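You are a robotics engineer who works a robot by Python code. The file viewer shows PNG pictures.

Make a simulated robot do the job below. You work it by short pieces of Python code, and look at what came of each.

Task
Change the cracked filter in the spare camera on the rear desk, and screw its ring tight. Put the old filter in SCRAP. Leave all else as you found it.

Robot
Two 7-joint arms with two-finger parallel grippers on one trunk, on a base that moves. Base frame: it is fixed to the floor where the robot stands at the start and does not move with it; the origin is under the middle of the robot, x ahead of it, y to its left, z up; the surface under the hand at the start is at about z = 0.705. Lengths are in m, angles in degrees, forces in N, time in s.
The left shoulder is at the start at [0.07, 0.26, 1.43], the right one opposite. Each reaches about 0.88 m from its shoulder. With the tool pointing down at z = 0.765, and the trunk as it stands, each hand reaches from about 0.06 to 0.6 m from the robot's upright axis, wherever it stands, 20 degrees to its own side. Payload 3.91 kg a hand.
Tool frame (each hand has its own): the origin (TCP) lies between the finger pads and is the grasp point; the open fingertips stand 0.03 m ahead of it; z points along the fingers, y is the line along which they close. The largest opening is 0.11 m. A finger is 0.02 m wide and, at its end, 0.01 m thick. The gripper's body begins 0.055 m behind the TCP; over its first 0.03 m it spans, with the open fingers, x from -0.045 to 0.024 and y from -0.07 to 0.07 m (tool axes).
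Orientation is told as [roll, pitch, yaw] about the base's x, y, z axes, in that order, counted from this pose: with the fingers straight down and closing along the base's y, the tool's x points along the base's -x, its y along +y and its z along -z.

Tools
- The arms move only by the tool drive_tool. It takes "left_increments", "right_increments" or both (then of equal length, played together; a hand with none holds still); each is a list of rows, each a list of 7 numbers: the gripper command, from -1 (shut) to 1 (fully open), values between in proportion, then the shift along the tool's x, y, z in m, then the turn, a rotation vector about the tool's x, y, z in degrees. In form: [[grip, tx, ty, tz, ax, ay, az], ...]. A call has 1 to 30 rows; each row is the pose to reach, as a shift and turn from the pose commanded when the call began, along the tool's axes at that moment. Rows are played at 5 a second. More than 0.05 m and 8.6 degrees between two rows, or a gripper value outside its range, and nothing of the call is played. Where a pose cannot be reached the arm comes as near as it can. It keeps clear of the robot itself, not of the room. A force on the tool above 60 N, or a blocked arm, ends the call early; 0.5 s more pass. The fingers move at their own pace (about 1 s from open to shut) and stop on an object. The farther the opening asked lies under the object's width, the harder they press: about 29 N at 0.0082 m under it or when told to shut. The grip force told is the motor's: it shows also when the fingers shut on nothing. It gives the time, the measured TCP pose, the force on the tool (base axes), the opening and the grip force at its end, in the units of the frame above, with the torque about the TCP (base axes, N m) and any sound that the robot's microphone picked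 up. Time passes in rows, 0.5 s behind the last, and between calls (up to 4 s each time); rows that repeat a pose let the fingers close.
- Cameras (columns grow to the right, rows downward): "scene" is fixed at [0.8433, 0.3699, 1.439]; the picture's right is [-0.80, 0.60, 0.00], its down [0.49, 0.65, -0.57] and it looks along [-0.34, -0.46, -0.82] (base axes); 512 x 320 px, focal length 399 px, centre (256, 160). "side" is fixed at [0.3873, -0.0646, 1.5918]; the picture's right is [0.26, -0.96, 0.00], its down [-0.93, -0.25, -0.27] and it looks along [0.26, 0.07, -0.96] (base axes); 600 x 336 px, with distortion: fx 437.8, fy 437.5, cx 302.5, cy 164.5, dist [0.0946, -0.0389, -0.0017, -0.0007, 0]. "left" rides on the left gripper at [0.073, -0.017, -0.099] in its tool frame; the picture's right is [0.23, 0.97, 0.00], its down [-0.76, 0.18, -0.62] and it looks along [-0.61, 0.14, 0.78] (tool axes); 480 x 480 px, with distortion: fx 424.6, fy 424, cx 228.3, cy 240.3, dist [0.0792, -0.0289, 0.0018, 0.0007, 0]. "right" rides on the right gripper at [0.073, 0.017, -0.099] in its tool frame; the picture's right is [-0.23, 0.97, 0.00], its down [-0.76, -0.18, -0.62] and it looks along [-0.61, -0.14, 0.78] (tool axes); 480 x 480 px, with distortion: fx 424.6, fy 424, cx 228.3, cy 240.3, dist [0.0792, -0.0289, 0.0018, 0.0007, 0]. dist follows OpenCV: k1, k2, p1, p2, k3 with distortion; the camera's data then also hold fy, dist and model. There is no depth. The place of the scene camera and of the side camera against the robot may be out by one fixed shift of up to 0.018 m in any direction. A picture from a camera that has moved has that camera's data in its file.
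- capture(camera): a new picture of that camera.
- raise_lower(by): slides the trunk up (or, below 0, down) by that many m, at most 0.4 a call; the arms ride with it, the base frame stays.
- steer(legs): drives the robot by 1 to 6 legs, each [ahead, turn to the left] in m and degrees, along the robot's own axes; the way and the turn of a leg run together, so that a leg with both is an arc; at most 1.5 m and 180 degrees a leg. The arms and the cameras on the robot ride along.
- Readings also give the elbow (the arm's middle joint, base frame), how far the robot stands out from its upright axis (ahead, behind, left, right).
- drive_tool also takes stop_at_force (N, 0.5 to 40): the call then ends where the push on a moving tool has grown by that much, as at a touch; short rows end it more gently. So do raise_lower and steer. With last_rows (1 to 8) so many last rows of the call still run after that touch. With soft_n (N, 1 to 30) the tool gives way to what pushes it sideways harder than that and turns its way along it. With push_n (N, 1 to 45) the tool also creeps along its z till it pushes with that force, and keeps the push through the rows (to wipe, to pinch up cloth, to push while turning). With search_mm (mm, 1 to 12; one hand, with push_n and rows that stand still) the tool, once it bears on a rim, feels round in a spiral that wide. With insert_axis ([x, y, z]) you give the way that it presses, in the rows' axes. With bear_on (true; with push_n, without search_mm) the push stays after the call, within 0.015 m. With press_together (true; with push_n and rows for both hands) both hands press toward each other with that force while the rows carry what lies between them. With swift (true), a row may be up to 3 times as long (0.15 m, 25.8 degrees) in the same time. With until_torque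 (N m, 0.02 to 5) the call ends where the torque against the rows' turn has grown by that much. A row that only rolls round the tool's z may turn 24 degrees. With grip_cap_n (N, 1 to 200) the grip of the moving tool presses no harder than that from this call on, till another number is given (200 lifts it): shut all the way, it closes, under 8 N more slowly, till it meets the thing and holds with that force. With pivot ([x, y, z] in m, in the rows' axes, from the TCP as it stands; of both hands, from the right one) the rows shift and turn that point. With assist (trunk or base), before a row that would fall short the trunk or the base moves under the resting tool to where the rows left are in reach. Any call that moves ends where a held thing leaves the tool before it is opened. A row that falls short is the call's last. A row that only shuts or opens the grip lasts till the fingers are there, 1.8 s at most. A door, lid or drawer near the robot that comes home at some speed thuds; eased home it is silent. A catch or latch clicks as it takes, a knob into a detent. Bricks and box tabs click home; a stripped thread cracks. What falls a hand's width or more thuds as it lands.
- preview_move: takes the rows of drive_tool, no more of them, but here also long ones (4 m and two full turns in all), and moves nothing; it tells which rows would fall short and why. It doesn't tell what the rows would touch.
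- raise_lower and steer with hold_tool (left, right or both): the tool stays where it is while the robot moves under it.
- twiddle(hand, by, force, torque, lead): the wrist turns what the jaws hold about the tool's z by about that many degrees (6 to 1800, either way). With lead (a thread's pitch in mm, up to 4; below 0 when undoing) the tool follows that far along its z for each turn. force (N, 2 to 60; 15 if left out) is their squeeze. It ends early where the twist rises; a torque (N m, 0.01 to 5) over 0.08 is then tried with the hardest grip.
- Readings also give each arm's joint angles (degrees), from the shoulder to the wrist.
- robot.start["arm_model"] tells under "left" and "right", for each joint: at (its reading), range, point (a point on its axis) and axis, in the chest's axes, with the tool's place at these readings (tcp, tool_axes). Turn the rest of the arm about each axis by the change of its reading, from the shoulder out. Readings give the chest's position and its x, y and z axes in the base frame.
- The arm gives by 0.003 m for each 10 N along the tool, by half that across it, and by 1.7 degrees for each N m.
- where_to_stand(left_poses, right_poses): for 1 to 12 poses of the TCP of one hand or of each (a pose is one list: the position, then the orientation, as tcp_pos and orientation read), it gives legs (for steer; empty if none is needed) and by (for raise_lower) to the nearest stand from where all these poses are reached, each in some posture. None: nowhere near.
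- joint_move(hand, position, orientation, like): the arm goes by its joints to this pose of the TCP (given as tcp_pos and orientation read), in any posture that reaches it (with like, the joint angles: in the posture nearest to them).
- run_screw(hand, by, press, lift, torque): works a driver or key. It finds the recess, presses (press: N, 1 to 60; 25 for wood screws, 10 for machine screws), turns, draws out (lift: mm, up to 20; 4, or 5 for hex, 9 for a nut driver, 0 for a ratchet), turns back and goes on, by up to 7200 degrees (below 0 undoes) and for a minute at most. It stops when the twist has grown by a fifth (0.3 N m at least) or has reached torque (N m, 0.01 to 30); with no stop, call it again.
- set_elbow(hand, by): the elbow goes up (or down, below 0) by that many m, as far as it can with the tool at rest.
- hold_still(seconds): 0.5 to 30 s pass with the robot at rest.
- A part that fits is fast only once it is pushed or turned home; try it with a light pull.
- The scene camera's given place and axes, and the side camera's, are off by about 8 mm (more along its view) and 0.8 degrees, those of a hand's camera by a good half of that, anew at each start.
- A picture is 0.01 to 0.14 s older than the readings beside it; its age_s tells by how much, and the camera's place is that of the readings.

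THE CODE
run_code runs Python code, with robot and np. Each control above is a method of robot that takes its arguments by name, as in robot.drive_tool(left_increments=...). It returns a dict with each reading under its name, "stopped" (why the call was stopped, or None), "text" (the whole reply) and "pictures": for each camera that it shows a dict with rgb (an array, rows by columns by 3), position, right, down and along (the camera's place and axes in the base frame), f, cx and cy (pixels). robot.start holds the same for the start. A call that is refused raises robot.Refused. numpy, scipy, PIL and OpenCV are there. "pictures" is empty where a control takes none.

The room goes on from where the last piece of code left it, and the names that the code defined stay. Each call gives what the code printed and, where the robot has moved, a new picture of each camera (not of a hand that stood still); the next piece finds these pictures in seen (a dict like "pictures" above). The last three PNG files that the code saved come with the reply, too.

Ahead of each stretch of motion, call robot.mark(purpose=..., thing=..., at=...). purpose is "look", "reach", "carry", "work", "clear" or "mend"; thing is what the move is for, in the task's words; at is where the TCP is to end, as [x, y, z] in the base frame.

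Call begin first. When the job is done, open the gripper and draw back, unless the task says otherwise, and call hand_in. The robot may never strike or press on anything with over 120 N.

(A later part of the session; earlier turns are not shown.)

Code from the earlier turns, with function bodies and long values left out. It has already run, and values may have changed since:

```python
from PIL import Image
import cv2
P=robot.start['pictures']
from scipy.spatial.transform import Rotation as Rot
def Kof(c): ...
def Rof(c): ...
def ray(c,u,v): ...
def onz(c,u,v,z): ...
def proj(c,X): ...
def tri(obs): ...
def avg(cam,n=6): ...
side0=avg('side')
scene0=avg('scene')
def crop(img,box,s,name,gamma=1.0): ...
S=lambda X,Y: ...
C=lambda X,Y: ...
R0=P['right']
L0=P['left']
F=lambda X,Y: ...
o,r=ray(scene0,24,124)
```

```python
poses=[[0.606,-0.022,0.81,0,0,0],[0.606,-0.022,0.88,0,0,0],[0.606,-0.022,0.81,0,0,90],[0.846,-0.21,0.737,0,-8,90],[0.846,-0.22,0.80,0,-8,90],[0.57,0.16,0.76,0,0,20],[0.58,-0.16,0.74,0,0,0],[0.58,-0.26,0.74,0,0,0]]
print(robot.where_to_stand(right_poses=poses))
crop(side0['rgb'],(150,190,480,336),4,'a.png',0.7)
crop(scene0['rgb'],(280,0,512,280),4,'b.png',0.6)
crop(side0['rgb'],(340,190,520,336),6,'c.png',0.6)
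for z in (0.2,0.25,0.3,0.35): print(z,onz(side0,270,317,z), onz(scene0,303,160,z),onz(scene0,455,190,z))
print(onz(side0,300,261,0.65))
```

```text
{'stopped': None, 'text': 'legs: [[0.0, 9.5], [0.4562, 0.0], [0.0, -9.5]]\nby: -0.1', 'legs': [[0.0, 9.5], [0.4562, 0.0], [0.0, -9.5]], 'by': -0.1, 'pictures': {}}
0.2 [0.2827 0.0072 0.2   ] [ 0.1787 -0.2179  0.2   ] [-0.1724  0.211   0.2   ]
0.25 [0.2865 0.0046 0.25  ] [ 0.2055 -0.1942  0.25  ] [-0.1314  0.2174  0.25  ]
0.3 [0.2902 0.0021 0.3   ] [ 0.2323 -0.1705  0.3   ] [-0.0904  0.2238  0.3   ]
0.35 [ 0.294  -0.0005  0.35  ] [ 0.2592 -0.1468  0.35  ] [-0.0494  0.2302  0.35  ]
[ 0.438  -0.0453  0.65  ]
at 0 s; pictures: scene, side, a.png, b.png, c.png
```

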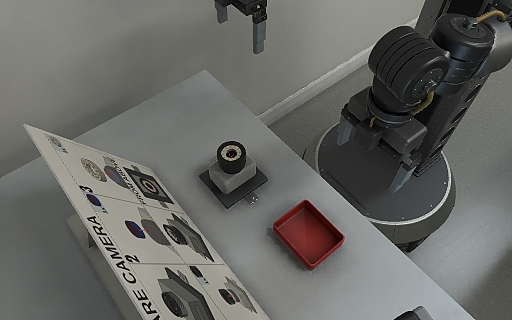

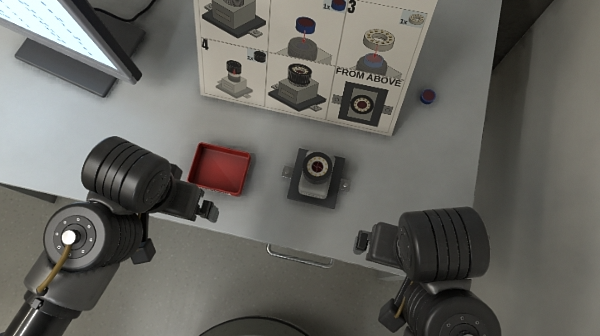

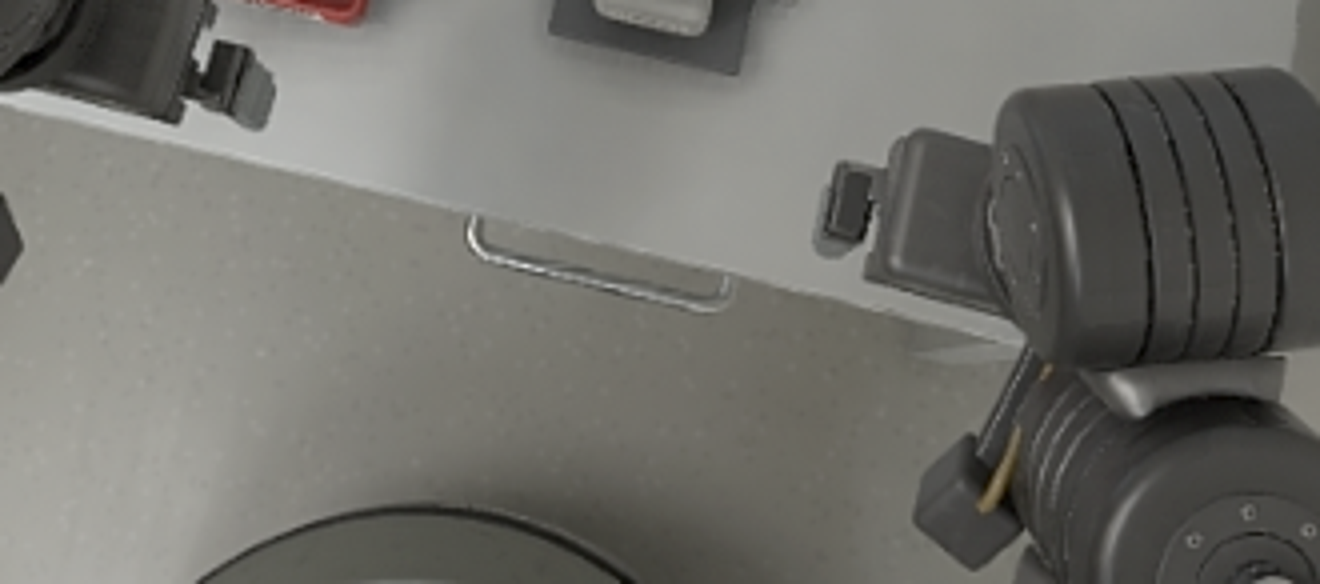

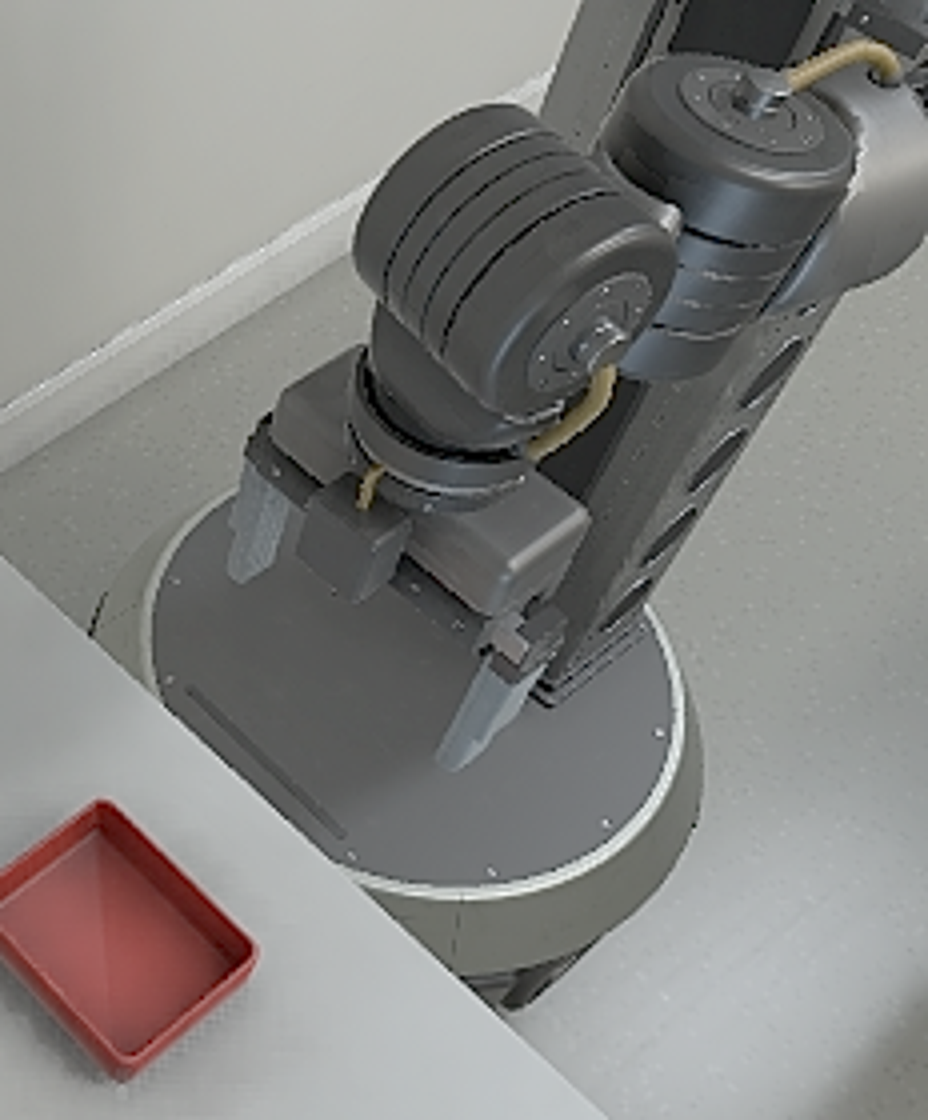

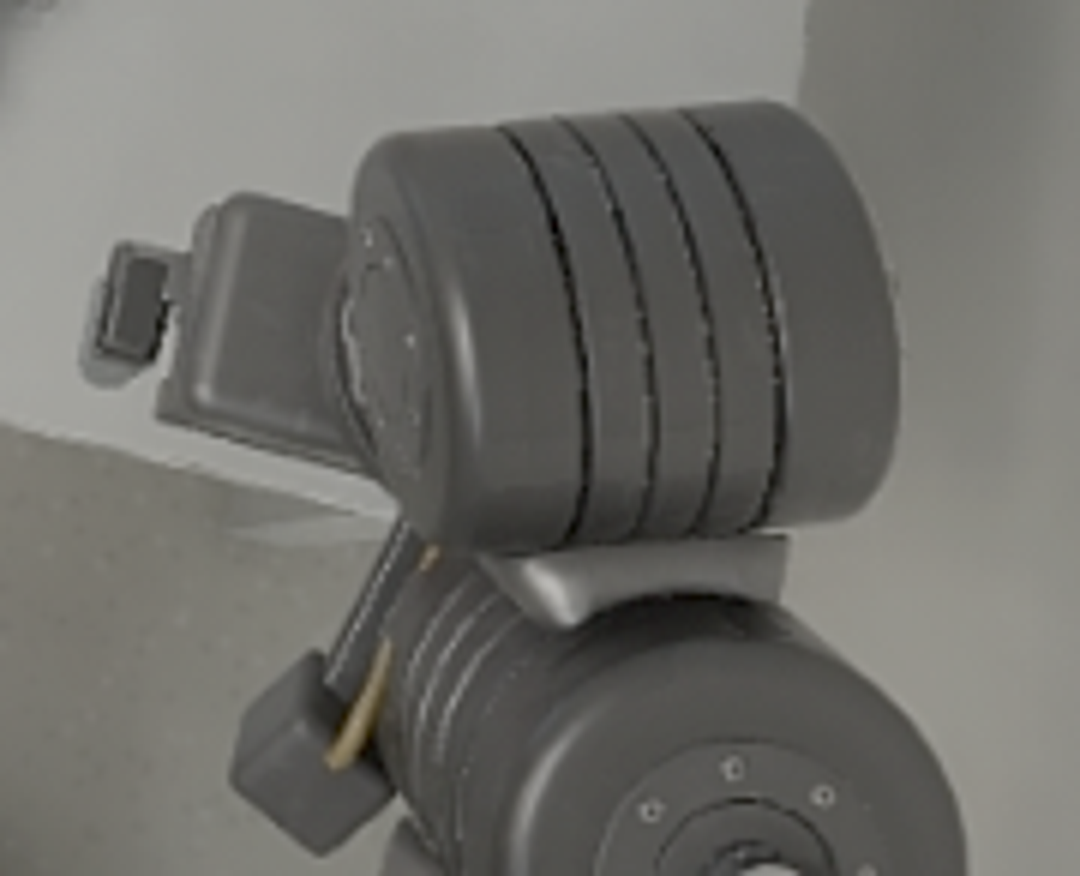

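```python
from scipy.optimize import least_squares
print('wall',onz(scene0,268,125,0),onz(scene0,365,62,0),onz(R0,88,55,0),onz(R0,62,0,0))
print('foot',onz(R0,100,50,0.02),onz(R0,175,2,0.02),onz(R0,140,2,0.02),onz(side0,378,278,0.02))
crop(R0['rgb'],(0,0,240,120),5,'a.png',0.7)
AM=robot.start['arm_model']
B0=np.diag([-1.,1,-1])
def Rori(o): return Rot.from_euler('xyz',o,degrees=True).as_matrix()@B0
def ori(R): return Rot.from_matrix(R@B0).as_euler('xyz',degrees=True)
def fk(h,q):
    m=AM[h];R=np.eye(3);t=np.zeros(3);pts=[]
    for i in range(7):
        p=np.array(m['point'][i]);a=np.array(m['axis'][i]);a=a/np.linalg.norm(a)
        pts.append(R@p+t)
        Ri=Rot.from_rotvec(a*np.radians(q[i]-m['at'][i])).as_matrix()
        t=R@(p-Ri@p)+t;R=R@Ri
    return R@np.array(m['tcp'])+t,R@np.array(m['tool_axes']).T,pts
def ik(h,p,o,chest,q0=None):
    m=AM[h];lo,hi=np.array(m['range']).T;q0=np.array(m['at'] if q0 is None else q0)
    Rt=Rori(o);p=np.array(p)-chest
    def f(q):
        x,R,_=fk(h,q)
        return np.r_[(x-p)*1000,Rot.from_matrix(R@Rt.T).as_rotvec()*300,(q-q0)*0.003]
    s=least_squares(f,np.clip(q0,lo+3.1,hi-3.1),bounds=(lo+3,hi-3))
    return s.x.round(0),np.linalg.norm(s.fun[:6]).round(1),(fk(h,s.x)[2][3]+chest).round(3)
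for dx,dz in [(0.15,0.3),(0.17,0.25),(0.17,0.3),(0.2,0.2),(0.25,0.15)]:
    print(dx,dz)
    for p in poses: print('  ',p,*ik('right',p[:3],p[3:],np.array([dx,0,1.43-dz])))
```

```text
wall [ 0.0714 -0.5636  0.    ] [-0.609  -0.5978  0.    ] [ 0.5993 -0.541   0.    ] [ 0.487  -0.5463  0.    ]
foot [ 0.5915 -0.5032  0.02  ] [ 0.5393 -0.3112  0.02  ] [ 0.5232 -0.3825  0.02  ] [ 0.4884 -0.3072  0.02  ]
0.15 0.3
   [0.606, -0.022, 0.81, 0, 0, 0] [  19.  -11.  -30.  101.   -0. -112.   32.] 90.3 [ 0.366 -0.17   0.791]
   [0.606, -0.022, 0.88, 0, 0, 0] [  22.  -13.  -29.  104.   -0. -112.   32.] 136.5 [ 0.38  -0.161  0.8  ]
   [0.606, -0.022, 0.81, 0, 0, 90] [  19.  -11.  -30.  101.   -0. -112.  -58.] 90.3 [ 0.366 -0.17   0.791]
   [0.846, -0.21, 0.737, 0, -8, 90] [ 56.  -1.  11.  36. -39. -92. -56.] 0.0 [ 0.55  -0.261  0.942]
   [0.846, -0.22, 0.8, 0, -8, 90] [  57.   -3.   21.   45.  -45. -106.  -55.] 0.0 [ 0.554 -0.248  0.951]
   [0.57, 0.16, 0.76, 0, 0, 20] [  27.  -20.  -58.   83.   30. -112.   12.] 38.7 [ 0.394 -0.106  0.83 ]
   [0.58, -0.16, 0.74, 0, 0, 0] [   6.   -2.  -15.  114.   -0. -112.   16.] 60.5 [ 0.289 -0.241  0.757]
   [0.58, -0.26, 0.74, 0, 0, 0] [   4.   -0.    0.  117.   -0. -112.    0.] 62.2 [ 0.276 -0.26   0.755]
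0.17 0.25
   [0.606, -0.022, 0.81, 0, 0, 0] [  15.  -10.  -32.  102.   -0. -112.   33.] 61.4 [ 0.361 -0.181  0.829]
   [0.606, -0.022, 0.88, 0, 0, 0] [  16.  -10.  -32.  107.   -0. -112.   33.] 109.2 [ 0.37  -0.176  0.833]
   [0.606, -0.022, 0.81, 0, 0, 90] [  15.  -10.  -32.  102.   -0. -112.  -57.] 61.4 [ 0.361 -0.181  0.829]
   [0.846, -0.21, 0.737, 0, -8, 90] [ 51.   0.   8.  36. -40. -87. -55.] 0.0 [ 0.553 -0.265  0.965]
   [0.846, -0.22, 0.8, 0, -8, 90] [  52.   -3.   19.   47.  -48. -102.  -52.] 0.0 [ 0.555 -0.251  0.969]
   [0.57, 0.16, 0.76, 0, 0, 20] [  26.  -20.  -63.   80.   39. -112.    8.] 21.3 [ 0.405 -0.105  0.876]
   [0.58, -0.16, 0.74, 0, 0, 0] [   3.   -1.  -16.  112.   -0. -112.   16.] 27.4 [ 0.29  -0.245  0.804]
   [0.58, -0.26, 0.74, 0, 0, 0] [   1.   -0.   -0.  115.   -0. -112.    0.] 28.6 [ 0.277 -0.26   0.802]
0.17 0.3
   [0.606, -0.022, 0.81, 0, 0, 0] [  16.  -10.  -32.  106.   -0. -112.   33.] 95.7 [ 0.367 -0.178  0.782]
   [0.606, -0.022, 0.88, 0, 0, 0] [  18.  -11.  -31.  109.   -0. -112.   33.] 142.3 [ 0.379 -0.169  0.789]
   [0.606, -0.022, 0.81, 0, 0, 90] [  16.  -10.  -32.  106.   -0. -112.  -57.] 95.7 [ 0.367 -0.178  0.782]
   [0.846, -0.21, 0.737, 0, -8, 90] [ 51.  -3.  16.  45. -47. -99. -51.] 0.0 [ 0.554 -0.251  0.918]
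   [0.846, -0.22, 0.8, 0, -8, 90] [  52.   -7.   23.   57.  -40. -112.  -61.] 0.0 [ 0.556 -0.228  0.923]
   [0.57, 0.16, 0.76, 0, 0, 20] [  25.  -20.  -59.   85.   27. -112.   16.] 38.1 [ 0.403 -0.106  0.824]
   [0.58, -0.16, 0.74, 0, 0, 0] [   3.   -1.  -16.  118.   -0. -112.   16.] 62.7 [ 0.288 -0.246  0.754]
   [0.58, -0.26, 0.74, 0, 0, 0] [   0.   -0.    0.  120.   -0. -112.    0.] 63.8 [ 0.273 -0.26   0.752]
0.2 0.2
   [0.606, -0.022, 0.81, 0, 0, 0] [  10.   -7.  -35.  103.   -0. -112.   35.] 32.4 [ 0.363 -0.194  0.868]
   [0.606, -0.022, 0.88, 0, 0, 0] [  11.   -8.  -35.  109.   -0. -112.   35.] 81.6 [ 0.366 -0.192  0.869]
   [0.606, -0.022, 0.81, 0, 0, 90] [  10.   -7.  -35.  103.   -0. -112.  -55.] 32.4 [ 0.363 -0.194  0.868]
   [0.846, -0.21, 0.737, 0, -8, 90] [ 45.   1.   5.  39. -43. -83. -52.] 0.0 [ 0.559 -0.27   0.984]
   [0.846, -0.22, 0.8, 0, -8, 90] [ 45.  -3.  19.  51. -52. -99. -49.] 0.0 [ 0.558 -0.251  0.983]
   [0.57, 0.16, 0.76, 0, 0, 20] [  18.  -20.  -59.   78.   20. -103.   21.] 13.8 [ 0.393 -0.106  0.906]
   [0.58, -0.16, 0.74, 0, 0, 0] [  -2.   -6.   -8.  111.  -18. -111.   25.] 0.0 [ 0.287 -0.216  0.853]
   [0.58, -0.26, 0.74, 0, 0, 0] [  -3.   -6.    9.  114.  -16. -111.    6.] 0.0 [ 0.283 -0.224  0.852]
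0.25 0.15
   [0.606, -0.022, 0.81, 0, 0, 0] [   5.   -4.  -40.  106.   -0. -112.   40.] 3.7 [ 0.376 -0.213  0.908]
   [0.606, -0.022, 0.88, 0, 0, 0] [   5.   -4.  -40.  113.   -0. -112.   40.] 53.7 [ 0.374 -0.215  0.907]
   [0.606, -0.022, 0.81, 0, 0, 90] [   5.   -4.  -40.  106.   -0. -112.  -50.] 3.7 [ 0.376 -0.213  0.908]
   [0.846, -0.21, 0.737, 0, -8, 90] [ 36.   2.   3.  47. -49. -80. -45.] 0.0 [ 0.566 -0.277  0.992]
   [0.846, -0.22, 0.8, 0, -8, 90] [ 35.  -4.  20.  60. -57. -99. -47.] 0.0 [ 0.563 -0.243  0.989]
   [0.57, 0.16, 0.76, 0, 0, 20] [ 12. -20. -55.  73.  -9. -97.  46.] 0.0 [ 0.412 -0.107  0.945]
   [0.58, -0.16, 0.74, 0, 0, 0] [ -10.   -1.  -12.  110.  -18. -101.   29.] 0.0 [ 0.285 -0.244  0.902]
   [0.58, -0.26, 0.74, 0, 0, 0] [ -12.   -5.    9.  113.  -19. -101.    8.] 0.0 [ 0.274 -0.229  0.904]
at 0 s; pictures: a.png
```

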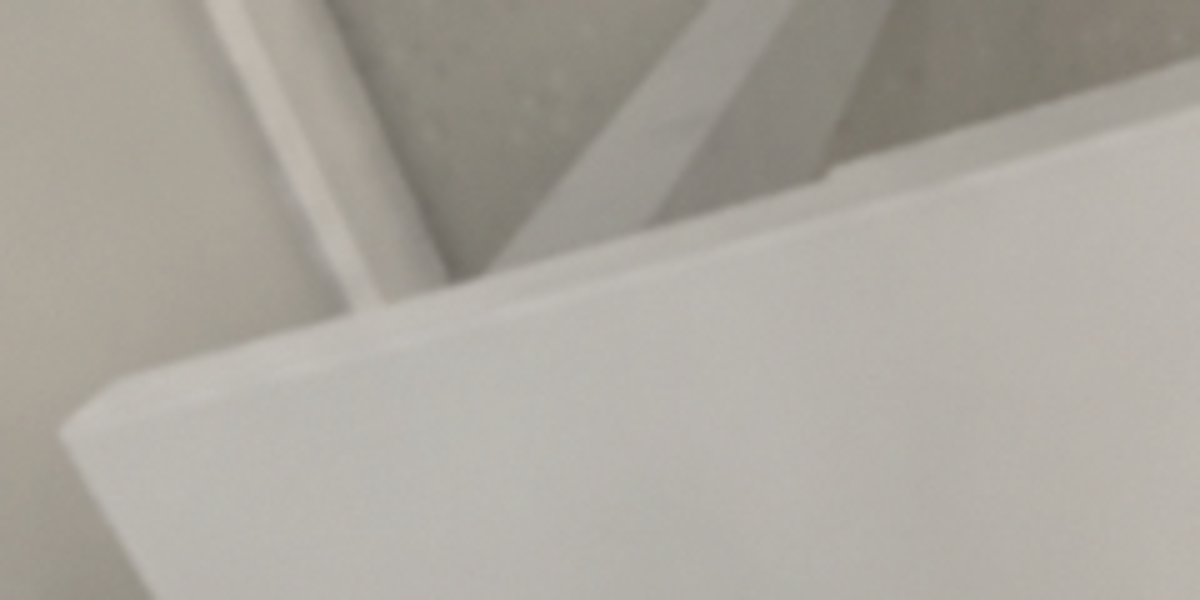

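```python
print([onz(L0,u,v,0).round(3) for u,v in [(160,0),(245,17),(350,40),(479,64)]], onz(R0,285,0,0))
def ikb(h,p,base,dz):
    x,y,th=base;Rz=Rot.from_euler('z',-th,degrees=True).as_matrix()
    pp=Rz@(np.array(p[:3])-[x,y,0]);o=[p[3],p[4],p[5]-th]
    return ik(h,pp,o,np.array([0,0,1.43-dz]))
tests=[('left',[0.606,-0.022,0.81,0,0,-30]),('left',[0.606,-0.022,0.88,0,0,-30]),('right',[0.606,-0.022,0.81,0,0,45]),('right',[0.606,-0.022,0.88,0,0,45]),('right',[0.567,0.155,0.745,0,0,60]),('right',[0.567,0.155,0.80,0,0,60]),('right',[0.846,-0.21,0.737,0,-8,90])]
for L,th in [(0.25,0),(0.25,8),(0.25,14),(0.22,14),(0.22,20)]:
    t=np.radians(th);base=(L*np.sinc(t/np.pi),L*(1-np.cos(t))/t if th else 0,th)
    for dz in (0,0.04,0.08,0.12):
        print(L,th,dz,[float(ikb(h,p,base,dz)[1]) for h,p in tests],ikb(*tests[-1],base,dz)[0])
```

```text
[array([0.582, 0.062, 0.   ]), array([0.572, 0.238, 0.   ]), array([0.565, 0.469, 0.   ]), array([0.552, 0.763, 0.   ])] [ 0.592  -0.0849  0.    ]
0.25 0 0 [0.0, 0.0, 0.0, 0.0, 22.8, 3.0, 35.5] [ 41.  -3.   9.  10.  -0. -49. -95.]
0.25 0 0.04 [0.0, 0.0, 0.0, 0.0, 7.4, 0.0, 10.6] [ 44.  -3.   9.  10.  -0. -53. -94.]
0.25 0 0.08 [0.0, 0.0, 0.0, 3.7, 0.0, 0.0, 0.0] [ 40.   2.  -4.  26. -28. -63. -63.]
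0.25 0 0.12 [0.0, 27.5, 0.0, 32.4, 0.0, 0.0, 0.0] [ 37.   3.  -2.  40. -42. -72. -50.]
0.25 8 0 [0.0, 0.0, 0.0, 0.0, 0.0, 0.0, 12.7] [ 39.   5.  18.  10.  -0. -49. -99.]
0.25 8 0.04 [0.0, 0.0, 0.0, 0.0, 0.0, 0.0, 0.0] [ 35.   9.   1.  26. -29. -57. -64.]
0.25 8 0.08 [0.0, 0.0, 0.0, 8.1, 0.0, 0.0, 0.0] [ 31.  11.   3.  41. -44. -66. -49.]
0.25 8 0.12 [0.0, 16.3, 0.0, 36.5, 0.0, 0.0, 0.0] [ 30.  10.  10.  50. -55. -76. -41.]
0.25 14 0 [0.0, 0.0, 0.0, 0.0, 0.0, 0.0, 0.0] [ 35.  11.  17.  14. -12. -51. -87.]
0.25 14 0.04 [0.0, 0.0, 0.0, 0.0, 0.0, 0.0, 0.0] [ 28.  16.   5.  35. -40. -58. -53.]
0.25 14 0.08 [0.0, 0.0, 0.0, 8.7, 0.0, 0.0, 0.0] [ 25.  16.  10.  47. -52. -67. -42.]
0.25 14 0.12 [0.0, 5.2, 0.0, 36.7, 0.0, 0.0, 0.0] [ 25.  14.  19.  55. -65. -77. -35.]
0.22 14 0 [3.5, 0.0, 0.0, 0.0, 0.0, 0.0, 17.0] [  39.   10.   24.   10.   -0.  -50. -101.]
0.22 14 0.04 [0.0, 0.0, 0.0, 0.0, 0.0, 0.0, 0.0] [ 36.  14.  10.  21. -25. -57. -71.]
0.22 14 0.08 [0.0, 0.0, 0.0, 8.5, 0.0, 0.0, 0.0] [ 31.  16.   9.  37. -43. -65. -52.]
0.22 14 0.12 [0.0, 0.0, 0.0, 36.7, 0.0, 0.0, 0.0] [ 30.  15.  15.  47. -55. -74. -43.]
0.22 20 0 [34.2, 28.1, 0.0, 0.0, 0.0, 0.0, 4.7] [  36.   15.   32.   10.   -0.  -50. -105.]
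0.22 20 0.04 [28.5, 29.5, 0.0, 0.0, 0.0, 0.0, 0.0] [ 28.  20.  12.  30. -37. -57. -58.]
0.22 20 0.08 [28.4, 30.2, 0.0, 8.5, 0.0, 0.0, 0.0] [ 25.  21.  16.  43. -51. -65. -45.]
0.22 20 0.12 [29.7, 30.6, 0.0, 36.4, 0.0, 0.0, 0.0] [ 25.  20.  23.  51. -65. -74. -36.]
at 0 s; pictures: none, as the robot has not moved
```

```python
robot.mark(purpose='reach',thing='spare camera',at=[0.463,0.176,0.895])
st=robot.steer(legs=[[0.25,11]],hold_tool='both')
print(st['text'])
```

```text
time_s: 0.7
left_tcp_pos: [0.4631, 0.1756, 0.8946]
left_orientation: [0.0, 0.0, 0.0]
left_force: [0.0, 0.9, -0.1]
left_wrist_torque: [0.03, -0.04, -0.02]
left_width: 0.11
left_finger_force: 0.0
left_joint angles: [9.1, -1.7, -12.7, 90.8, 1.8, -100.1, 11.0]
left_elbow: [0.1588, 0.2428, 1.0642]
right_tcp_pos: [0.4671, -0.1823, 0.943]
right_orientation: [0.1, -0.1, 0.0]
right_force: [0.3, 0.5, 0.2]
right_wrist_torque: [-0.02, 0.04, 0.01]
right_width: 0.1102
right_finger_force: 0.1
right_joint angles: [10.4, -6.0, -2.9, 97.3, -16.9, -108.8, 20.0]
right_elbow: [0.1688, -0.22, 1.0639]
trunk travel left (down, up): [-0.94, 0.0]
robot x, y, heading: [-0.0016, 0.0005, -0.1]
stands out: [0.517, 0.284, 0.323, 0.323]
chest position: [0.0008, 0.0004, 1.4305]
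chest axes: [[1.0, 0.0, -0.0001], [0.0, 1.0, 0.0], [0.0001, 0.0, 1.0]]
cut short: leg 1
at 1 s; pictures: scene, side
```

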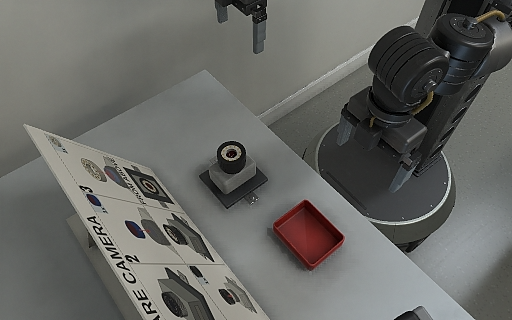

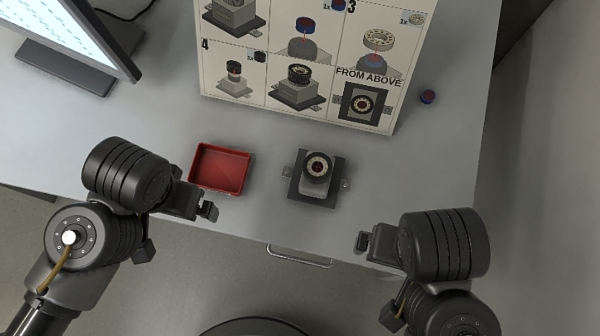

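```python
print({k:v for k,v in st.items() if k not in('text','pictures') and not k.startswith(('left','right'))})
for s in (0.2,0.5,1):
    L,th=0.25*s,11*s;t=np.radians(th);base=(L*np.sinc(t/np.pi),L*(1-np.cos(t))/t,th)
    print(ikb('left',[0.463,0.176,0.895,0,0,0],base,0),ikb('right',[0.468,-0.181,0.943,0,0,0],base,0))
Rz=Rot.from_euler('z',11,degrees=True).as_matrix()
print('riding',Rz@[0.463,0.176,0.895]+[base[0],base[1],0],Rz@[0.468,-0.181,0.943]+[base[0],base[1],0])
print('monitor',[onz(side0,141,78,z).round(3) for z in (.75,.8,.85)],[onz(side0,88,0,z).round(3) for z in (.95,1.0,1.05,1.1)],onz(side0,108,97,.71),onz(side0,15,57,.71))
```

```text
{'stopped': None, 'time_s': 0.7, 'trunk travel left (down, up)': [-0.94, 0.0], 'robot x, y, heading': [-0.0016, 0.0005, -0.1], 'stands out': [0.517, 0.284, 0.323, 0.323], 'chest position': [0.0008, 0.0004, 1.4305], 'chest axes': [[1.0, 0.0, -0.0001], [0.0, 1.0, 0.0], [0.0001, 0.0, 1.0]], 'cut short': 'leg 1'}
(array([   3.,   -1.,  -17.,   98.,    1., -101.,   13.]), np.float64(0.0), array([0.122, 0.246, 1.054])) (array([   2.,   -6.,   -1.,  108.,  -17., -111.,   19.]), np.float64(0.0), array([ 0.113, -0.22 ,  1.055]))
(array([  -4.,    2.,  -24.,  107.,    0., -102.,   18.]), np.float64(0.0), array([0.07 , 0.261, 1.05 ])) (array([ -12.,   -6.,    1.,  122.,  -16., -111.,   18.]), np.float64(0.0), array([ 0.025, -0.222,  1.055]))
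(array([ -14.,   10.,  -38.,  118.,   -4., -100.,   32.]), np.float64(0.0), array([0.004, 0.309, 1.06 ])) (array([ -37.,   -6.,    4.,  137.,  -13., -100.,   17.]), np.float64(0.0), array([-0.132, -0.226,  1.11 ]))
riding [0.6694 0.285  0.895 ] [ 0.7424 -0.0645  0.943 ]
monitor [array([0.707, 0.37 , 0.75 ]), array([0.688, 0.345, 0.8  ]), array([0.669, 0.319, 0.85 ])] [array([0.739, 0.397, 0.95 ]), array([0.712, 0.361, 1.   ]), array([0.684, 0.325, 1.05 ]), array([0.657, 0.289, 1.1  ])] [0.6612 0.4419 0.71  ] [0.695 0.663 0.71 ]
at 1 s; pictures: none, as the robot has not moved
```

```python
from scipy.spatial.transform import Slerp
from scipy.ndimage import gaussian_filter1d
cmd={'left':[np.array([0.4633,0.176,0.895]),Rori([0,0,0]),1.0],'right':[np.array([0.4683,-0.1812,0.943]),Rori([0,0,0]),1.0]}
G=lambda w: float(np.clip(w/0.055-1,-1,1))
def path(h,wps,n=None,v=0.035,w=6.0,rnd=0.012):
    """wps: (pos, ori or matrix or None, grip or None); smooth rows through them"""
    ps=[cmd[h][0]];Rs=[cmd[h][1]];gs=[cmd[h][2]]
    for p,o,g in wps:
        ps.append(np.array(p,float));Rs.append(Rs[-1] if o is None else (np.array(o) if np.shape(o)==(3,3) else Rori(o)));gs.append(gs[-1] if g is None else g)
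    ps=np.array(ps);RR=Rot.from_matrix(Rs)
    d=[max(np.linalg.norm(ps[i+1]-ps[i])/v,np.degrees((RR[i].inv()*RR[i+1]).magnitude())/w,1e-3) for i in range(len(wps))]
    s=np.r_[0,np.cumsum(d)];N=600;ss=np.linspace(0,s[-1],N)
    X=np.stack([np.interp(ss,s,ps[:,k]) for k in range(3)],1)
    sig=min(rnd/v/s[-1]*N,N/5)
    if len(wps)>1 and sig>0.5:
        Xp=np.r_[2*X[0]-X[:0:-1],X,2*X[-1]-X[-2::-1]];X=gaussian_filter1d(Xp,sig,axis=0)[N-1:2*N-1]
    if n is None: n=int(min(30,max(2,np.ceil(s[-1]*1.2)+1)))
    t=(np.arange(n)+.5);vel=np.minimum(1,np.minimum(t,n-t)/2.0);u=np.clip(np.cumsum(vel)/vel.sum()*s[-1],0,s[-1])
    Pn=np.stack([np.interp(u,ss,X[:,k]) for k in range(3)],1);Rn=Slerp(s,RR)(u);gn=np.interp(u,s,gs)
    p0,R0_=cmd[h][0],cmd[h][1]
    rows=[[float(g),*map(float,R0_.T@(p-p0)),*map(float,Rot.from_matrix(R0_.T@R.as_matrix()).as_rotvec(degrees=True))] for p,R,g in zip(Pn,Rn,gn)]
    return rows,[ps[-1],Rs[-1],gs[-1]]
log=[]
def fkw(h,r):
    x,R,_=fk(h,r[h+'_joint angles']);A=np.array(r['chest axes']).T
    return A@x+np.array(r['chest position'])
def show(r,hs):
    print('t',r['time_s'],'stopped',r['stopped'],{k:v for k,v in r.items() if k not in robot.start and k!='pictures'},'chest',r['chest position'])
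    for h in hs:
        print(h,'pos',r[h+'_tcp_pos'],'cmd',cmd[h][0],'fk',fkw(h,r),'ori',r[h+'_orientation'],'F',r[h+'_force'],'T',r[h+'_wrist_torque'],'w',r[h+'_width'],'gf',r[h+'_finger_force'],'q',r[h+'_joint angles'])
def go(left=None,right=None,preview=False,hold=0,v=0.035,w=6.0,rnd=0.012,**kw):
    global st
    W={h:x for h,x in (('left',left),('right',right)) if x}
    n=max(len(path(h,x,v=v,w=w,rnd=rnd)[0]) for h,x in W.items())
    out={h:path(h,x,n=n,v=v,w=w,rnd=rnd) for h,x in W.items()}
    args={h+'_increments':o[0]+[o[0][-1]]*hold for h,o in out.items()}
    if preview: print(robot.preview_move(**args)['text']);return
    st=robot.drive_tool(**args,**kw)
    for h,o in out.items(): cmd[h]=list(o[1])
    log.append((st,{h:[np.copy(a) for a in cmd[h]] for h in cmd}))
    show(st,W);return st
mvL=[([0.30,-0.05,0.895],[0,0,-41],G(0.085))];mvR=[([0.26,-0.32,0.89],[0,0,25],None)]
go(left=mvL,right=mvR,preview=True)
print(Rz@mvL[0][0]+[base[0],base[1],0],Rz@mvR[0][0]+[base[0],base[1],0])
```

```text
right hand would fall short: row 2, 3, 4, 5, 6, 7, 8, 9, 10, 11 (row 2: the arm would meet the robot's body; short by 0.021 m and 2.0 degrees; another posture of the arm reaches the last pose; with assist the robot looks for a place from which the rows are in reach)
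[0.5525 0.0321 0.895 ] [ 0.5647 -0.2406  0.89  ]
at 1 s; pictures: scene, side
```

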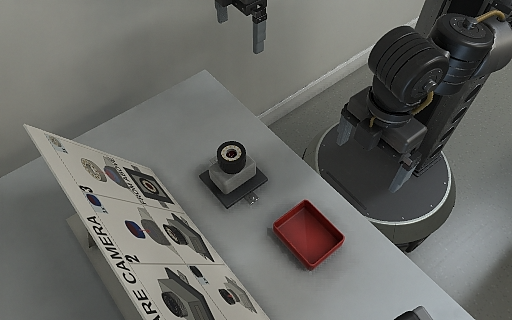

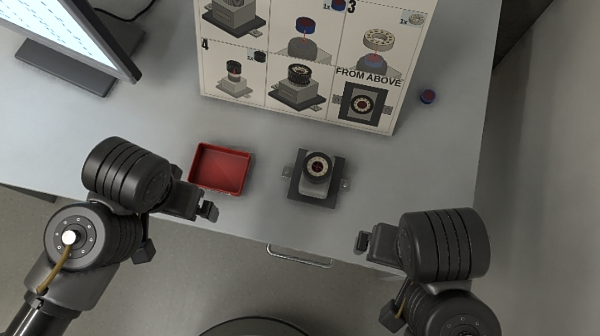

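```python
for mv in ([([0.46,-0.19,0.90],[0,0,0],None),([0.26,-0.32,0.86],[0,0,25],None)],
           [([0.26,-0.32,0.85],[0,0,0],None)],
           [([0.26,-0.32,0.85],[0,0,-11],None)],
           [([0.468,-0.181,0.89],[0,0,0],None)],
           [([0.468,-0.185,0.89],[0,0,0],None),([0.26,-0.32,0.86],[0,0,70],None)]):
    print(mv);go(right=mv,preview=True)
```

```text
[([0.46, -0.19, 0.9], [0, 0, 0], None), ([0.26, -0.32, 0.86], [0, 0, 25], None)]
right hand would fall short: row 10 (row 10: the arm would meet the robot's body; short by 0.01 m and 1.0 degrees; another posture of the arm reaches the last pose; with assist the robot looks for a place from which the rows are in reach)
[([0.26, -0.32, 0.85], [0, 0, 0], None)]
every row is in reach
[([0.26, -0.32, 0.85], [0, 0, -11], None)]
every row is in reach
[([0.468, -0.181, 0.89], [0, 0, 0], None)]
every row is in reach
[([0.468, -0.185, 0.89], [0, 0, 0], None), ([0.26, -0.32, 0.86], [0, 0, 70], None)]
right hand would fall short: row 14 (row 14: the arm would meet the robot's body; short by 0.018 m and 5.0 degrees; another posture of the arm reaches the last pose; with assist the robot looks for a place from which the rows are in reach)
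at 1 s; pictures: scene, side
```

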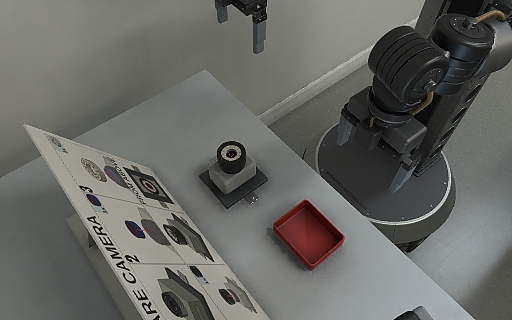

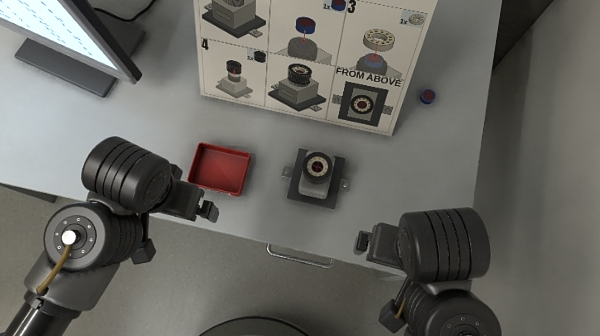

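```python
robot.mark(purpose='reach',thing="spare camera's ring",at=[0.5525,0.032,0.895])
go(left=mvL,right=[([0.27,-0.32,0.85],[0,0,0],None)])
st=robot.steer(legs=[[0.25,11]])
print(st['text'])
```

```text
t 3.4 stopped None {"left joints allow a turn about the tool's z of": [30.0, -200.0], "right joints allow a turn about the tool's z of": [230.0, -20.0]} chest [0.001, 0.0002, 1.4302]
left pos [0.3001, -0.0489, 0.8956] cmd [ 0.3   -0.05   0.895] fk [ 0.3002 -0.05    0.8962] ori [-0.2, 0.1, -40.9] F [-0.8, 0.3, 0.5] T [0.01, 0.02, 0.0] w 0.085 gf 0.0 q [3.1, -6.4, -50.0, 93.9, -8.0, -100.9, 17.2]
right pos [0.2698, -0.3211, 0.8491] cmd [ 0.27 -0.32  0.85] fk [ 0.2698 -0.3206  0.8508] ori [0.1, -0.1, 0.0] F [-0.5, -0.2, 0.3] T [-0.01, -0.01, 0.02] w 0.1102 gf 0.0 q [-17.3, -9.6, 26.0, 111.2, -25.4, -91.6, -2.2]
time_s: 6.4
left_tcp_pos: [0.5537, 0.0339, 0.8951]
left_orientation: [-0.3, 0.0, -29.8]
left_force: [0.6, -0.7, 0.4]
left_wrist_torque: [-0.03, -0.02, -0.01]
left_width: 0.085
left_finger_force: 0.0
left_joint angles: [3.1, -6.4, -49.9, 94.0, -8.0, -100.9, 17.1]
left_elbow: [0.3198, 0.2352, 1.0593]
right_tcp_pos: [0.5768, -0.2396, 0.8501]
right_orientation: [0.0, 0.1, 11.1]
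right_force: [0.7, 1.5, -0.4]
right_wrist_torque: [0.02, 0.04, 0.03]
right_width: 0.1102
right_finger_force: 0.1
right_joint angles: [-18.2, -8.5, 23.0, 111.3, -18.2, -91.4, -6.2]
right_elbow: [0.2709, -0.1877, 1.0638]
trunk travel left (down, up): [-0.94, 0.0]
robot x, y, heading: [0.2484, 0.0228, 11.1]
stands out: [0.356, 0.284, 0.323, 0.39]
chest position: [0.2494, 0.0246, 1.4295]
chest axes: [[0.9813, 0.1926, -0.0013], [-0.1926, 0.9813, -0.0001], [0.0012, 0.0004, 1.0]]
at 6 s; pictures: scene, right, left, side
```

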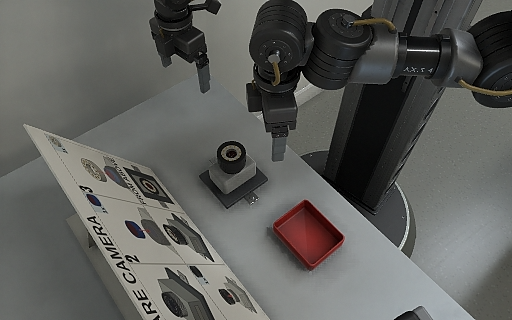

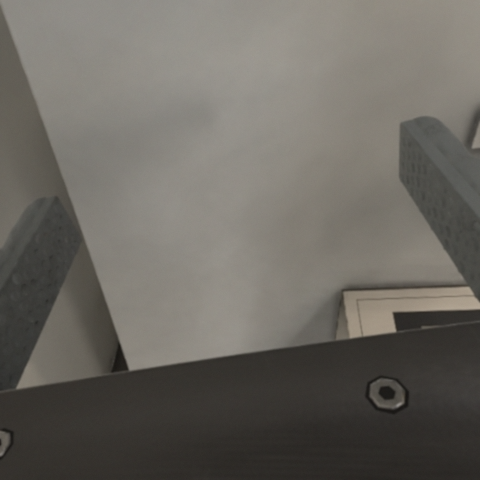

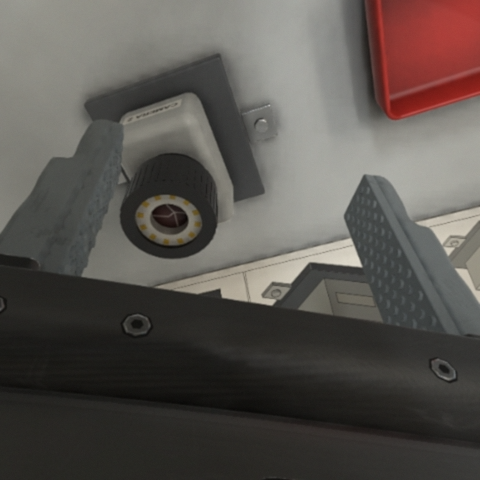

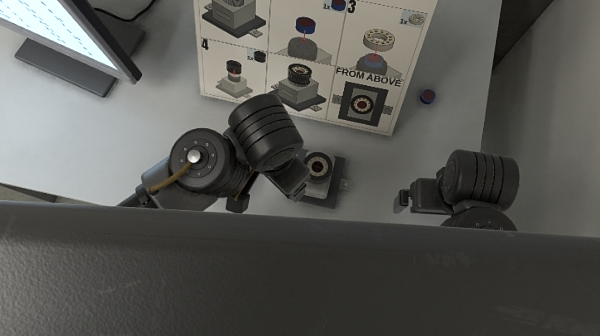

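```python
print(fkw('left',st),fkw('right',st))
cmd['left']=[np.array([0.5535,0.0334,0.895]),Rori([0,0,-29.8]),G(0.085)]
cmd['right']=[np.array([0.5762,-0.2385,0.850]),Rori([0,0,11.2]),1.0]
L1=avg('left');R1=avg('right')
print({k:v for k,v in L1.items() if k!='rgb'})
def over(c,pts,box,s,name,gamma=0.8,r=2):
    im=(255*(c['rgb']/255.)**gamma).astype(np.uint8)
    im=Image.fromarray(im).crop(box); im=np.array(im.resize((int(im.width*s),int(im.height*s)),Image.BICUBIC))
    if len(pts):
        for u,v in proj(c,pts): cv2.circle(im,(int(round((u+.5-box[0])*s)),int(round((v+.5-box[1])*s))),r,(0,255,0),-1)
    Image.fromarray(im).save(name)
def tips(p,R,w): return [p+R@np.array([x,sg*(w/2),z]) for x in(-.01,.01) for sg in(-1,1) for z in (0.03,0.02,0.01,0,-0.01)]
over(L1,tips(np.array(st['left_tcp_pos']),Rori(st['left_orientation']),0.085),(0,40,480,360),3.3,'a.png')
over(R1,tips(np.array(st['right_tcp_pos']),Rori(st['right_orientation']),0.1102),(0,80,480,400),3.3,'b.png')
crop(L1['rgb'],(100,80,250,270),7,'c.png',0.7)
```

```text
[0.5528 0.0329 0.8957] [ 0.5738 -0.2386  0.8491]
{'position': array([0.481 , 0.0559, 0.9942]), 'right': array([ 0.2861,  0.9582, -0.0043]), 'down': array([ 0.7508, -0.2214,  0.6223]), 'along': array([ 0.5953, -0.1813, -0.7827]), 'f': 424.6, 'cx': 228.3, 'cy': 240.3, 'fy': 424.0, 'dist': array([ 0.0792, -0.0289,  0.0018,  0.0007,  0.    ]), 'model': 'radial', 'age_s': 0.09}
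at 6 s; pictures: a.png, b.png, c.png
```

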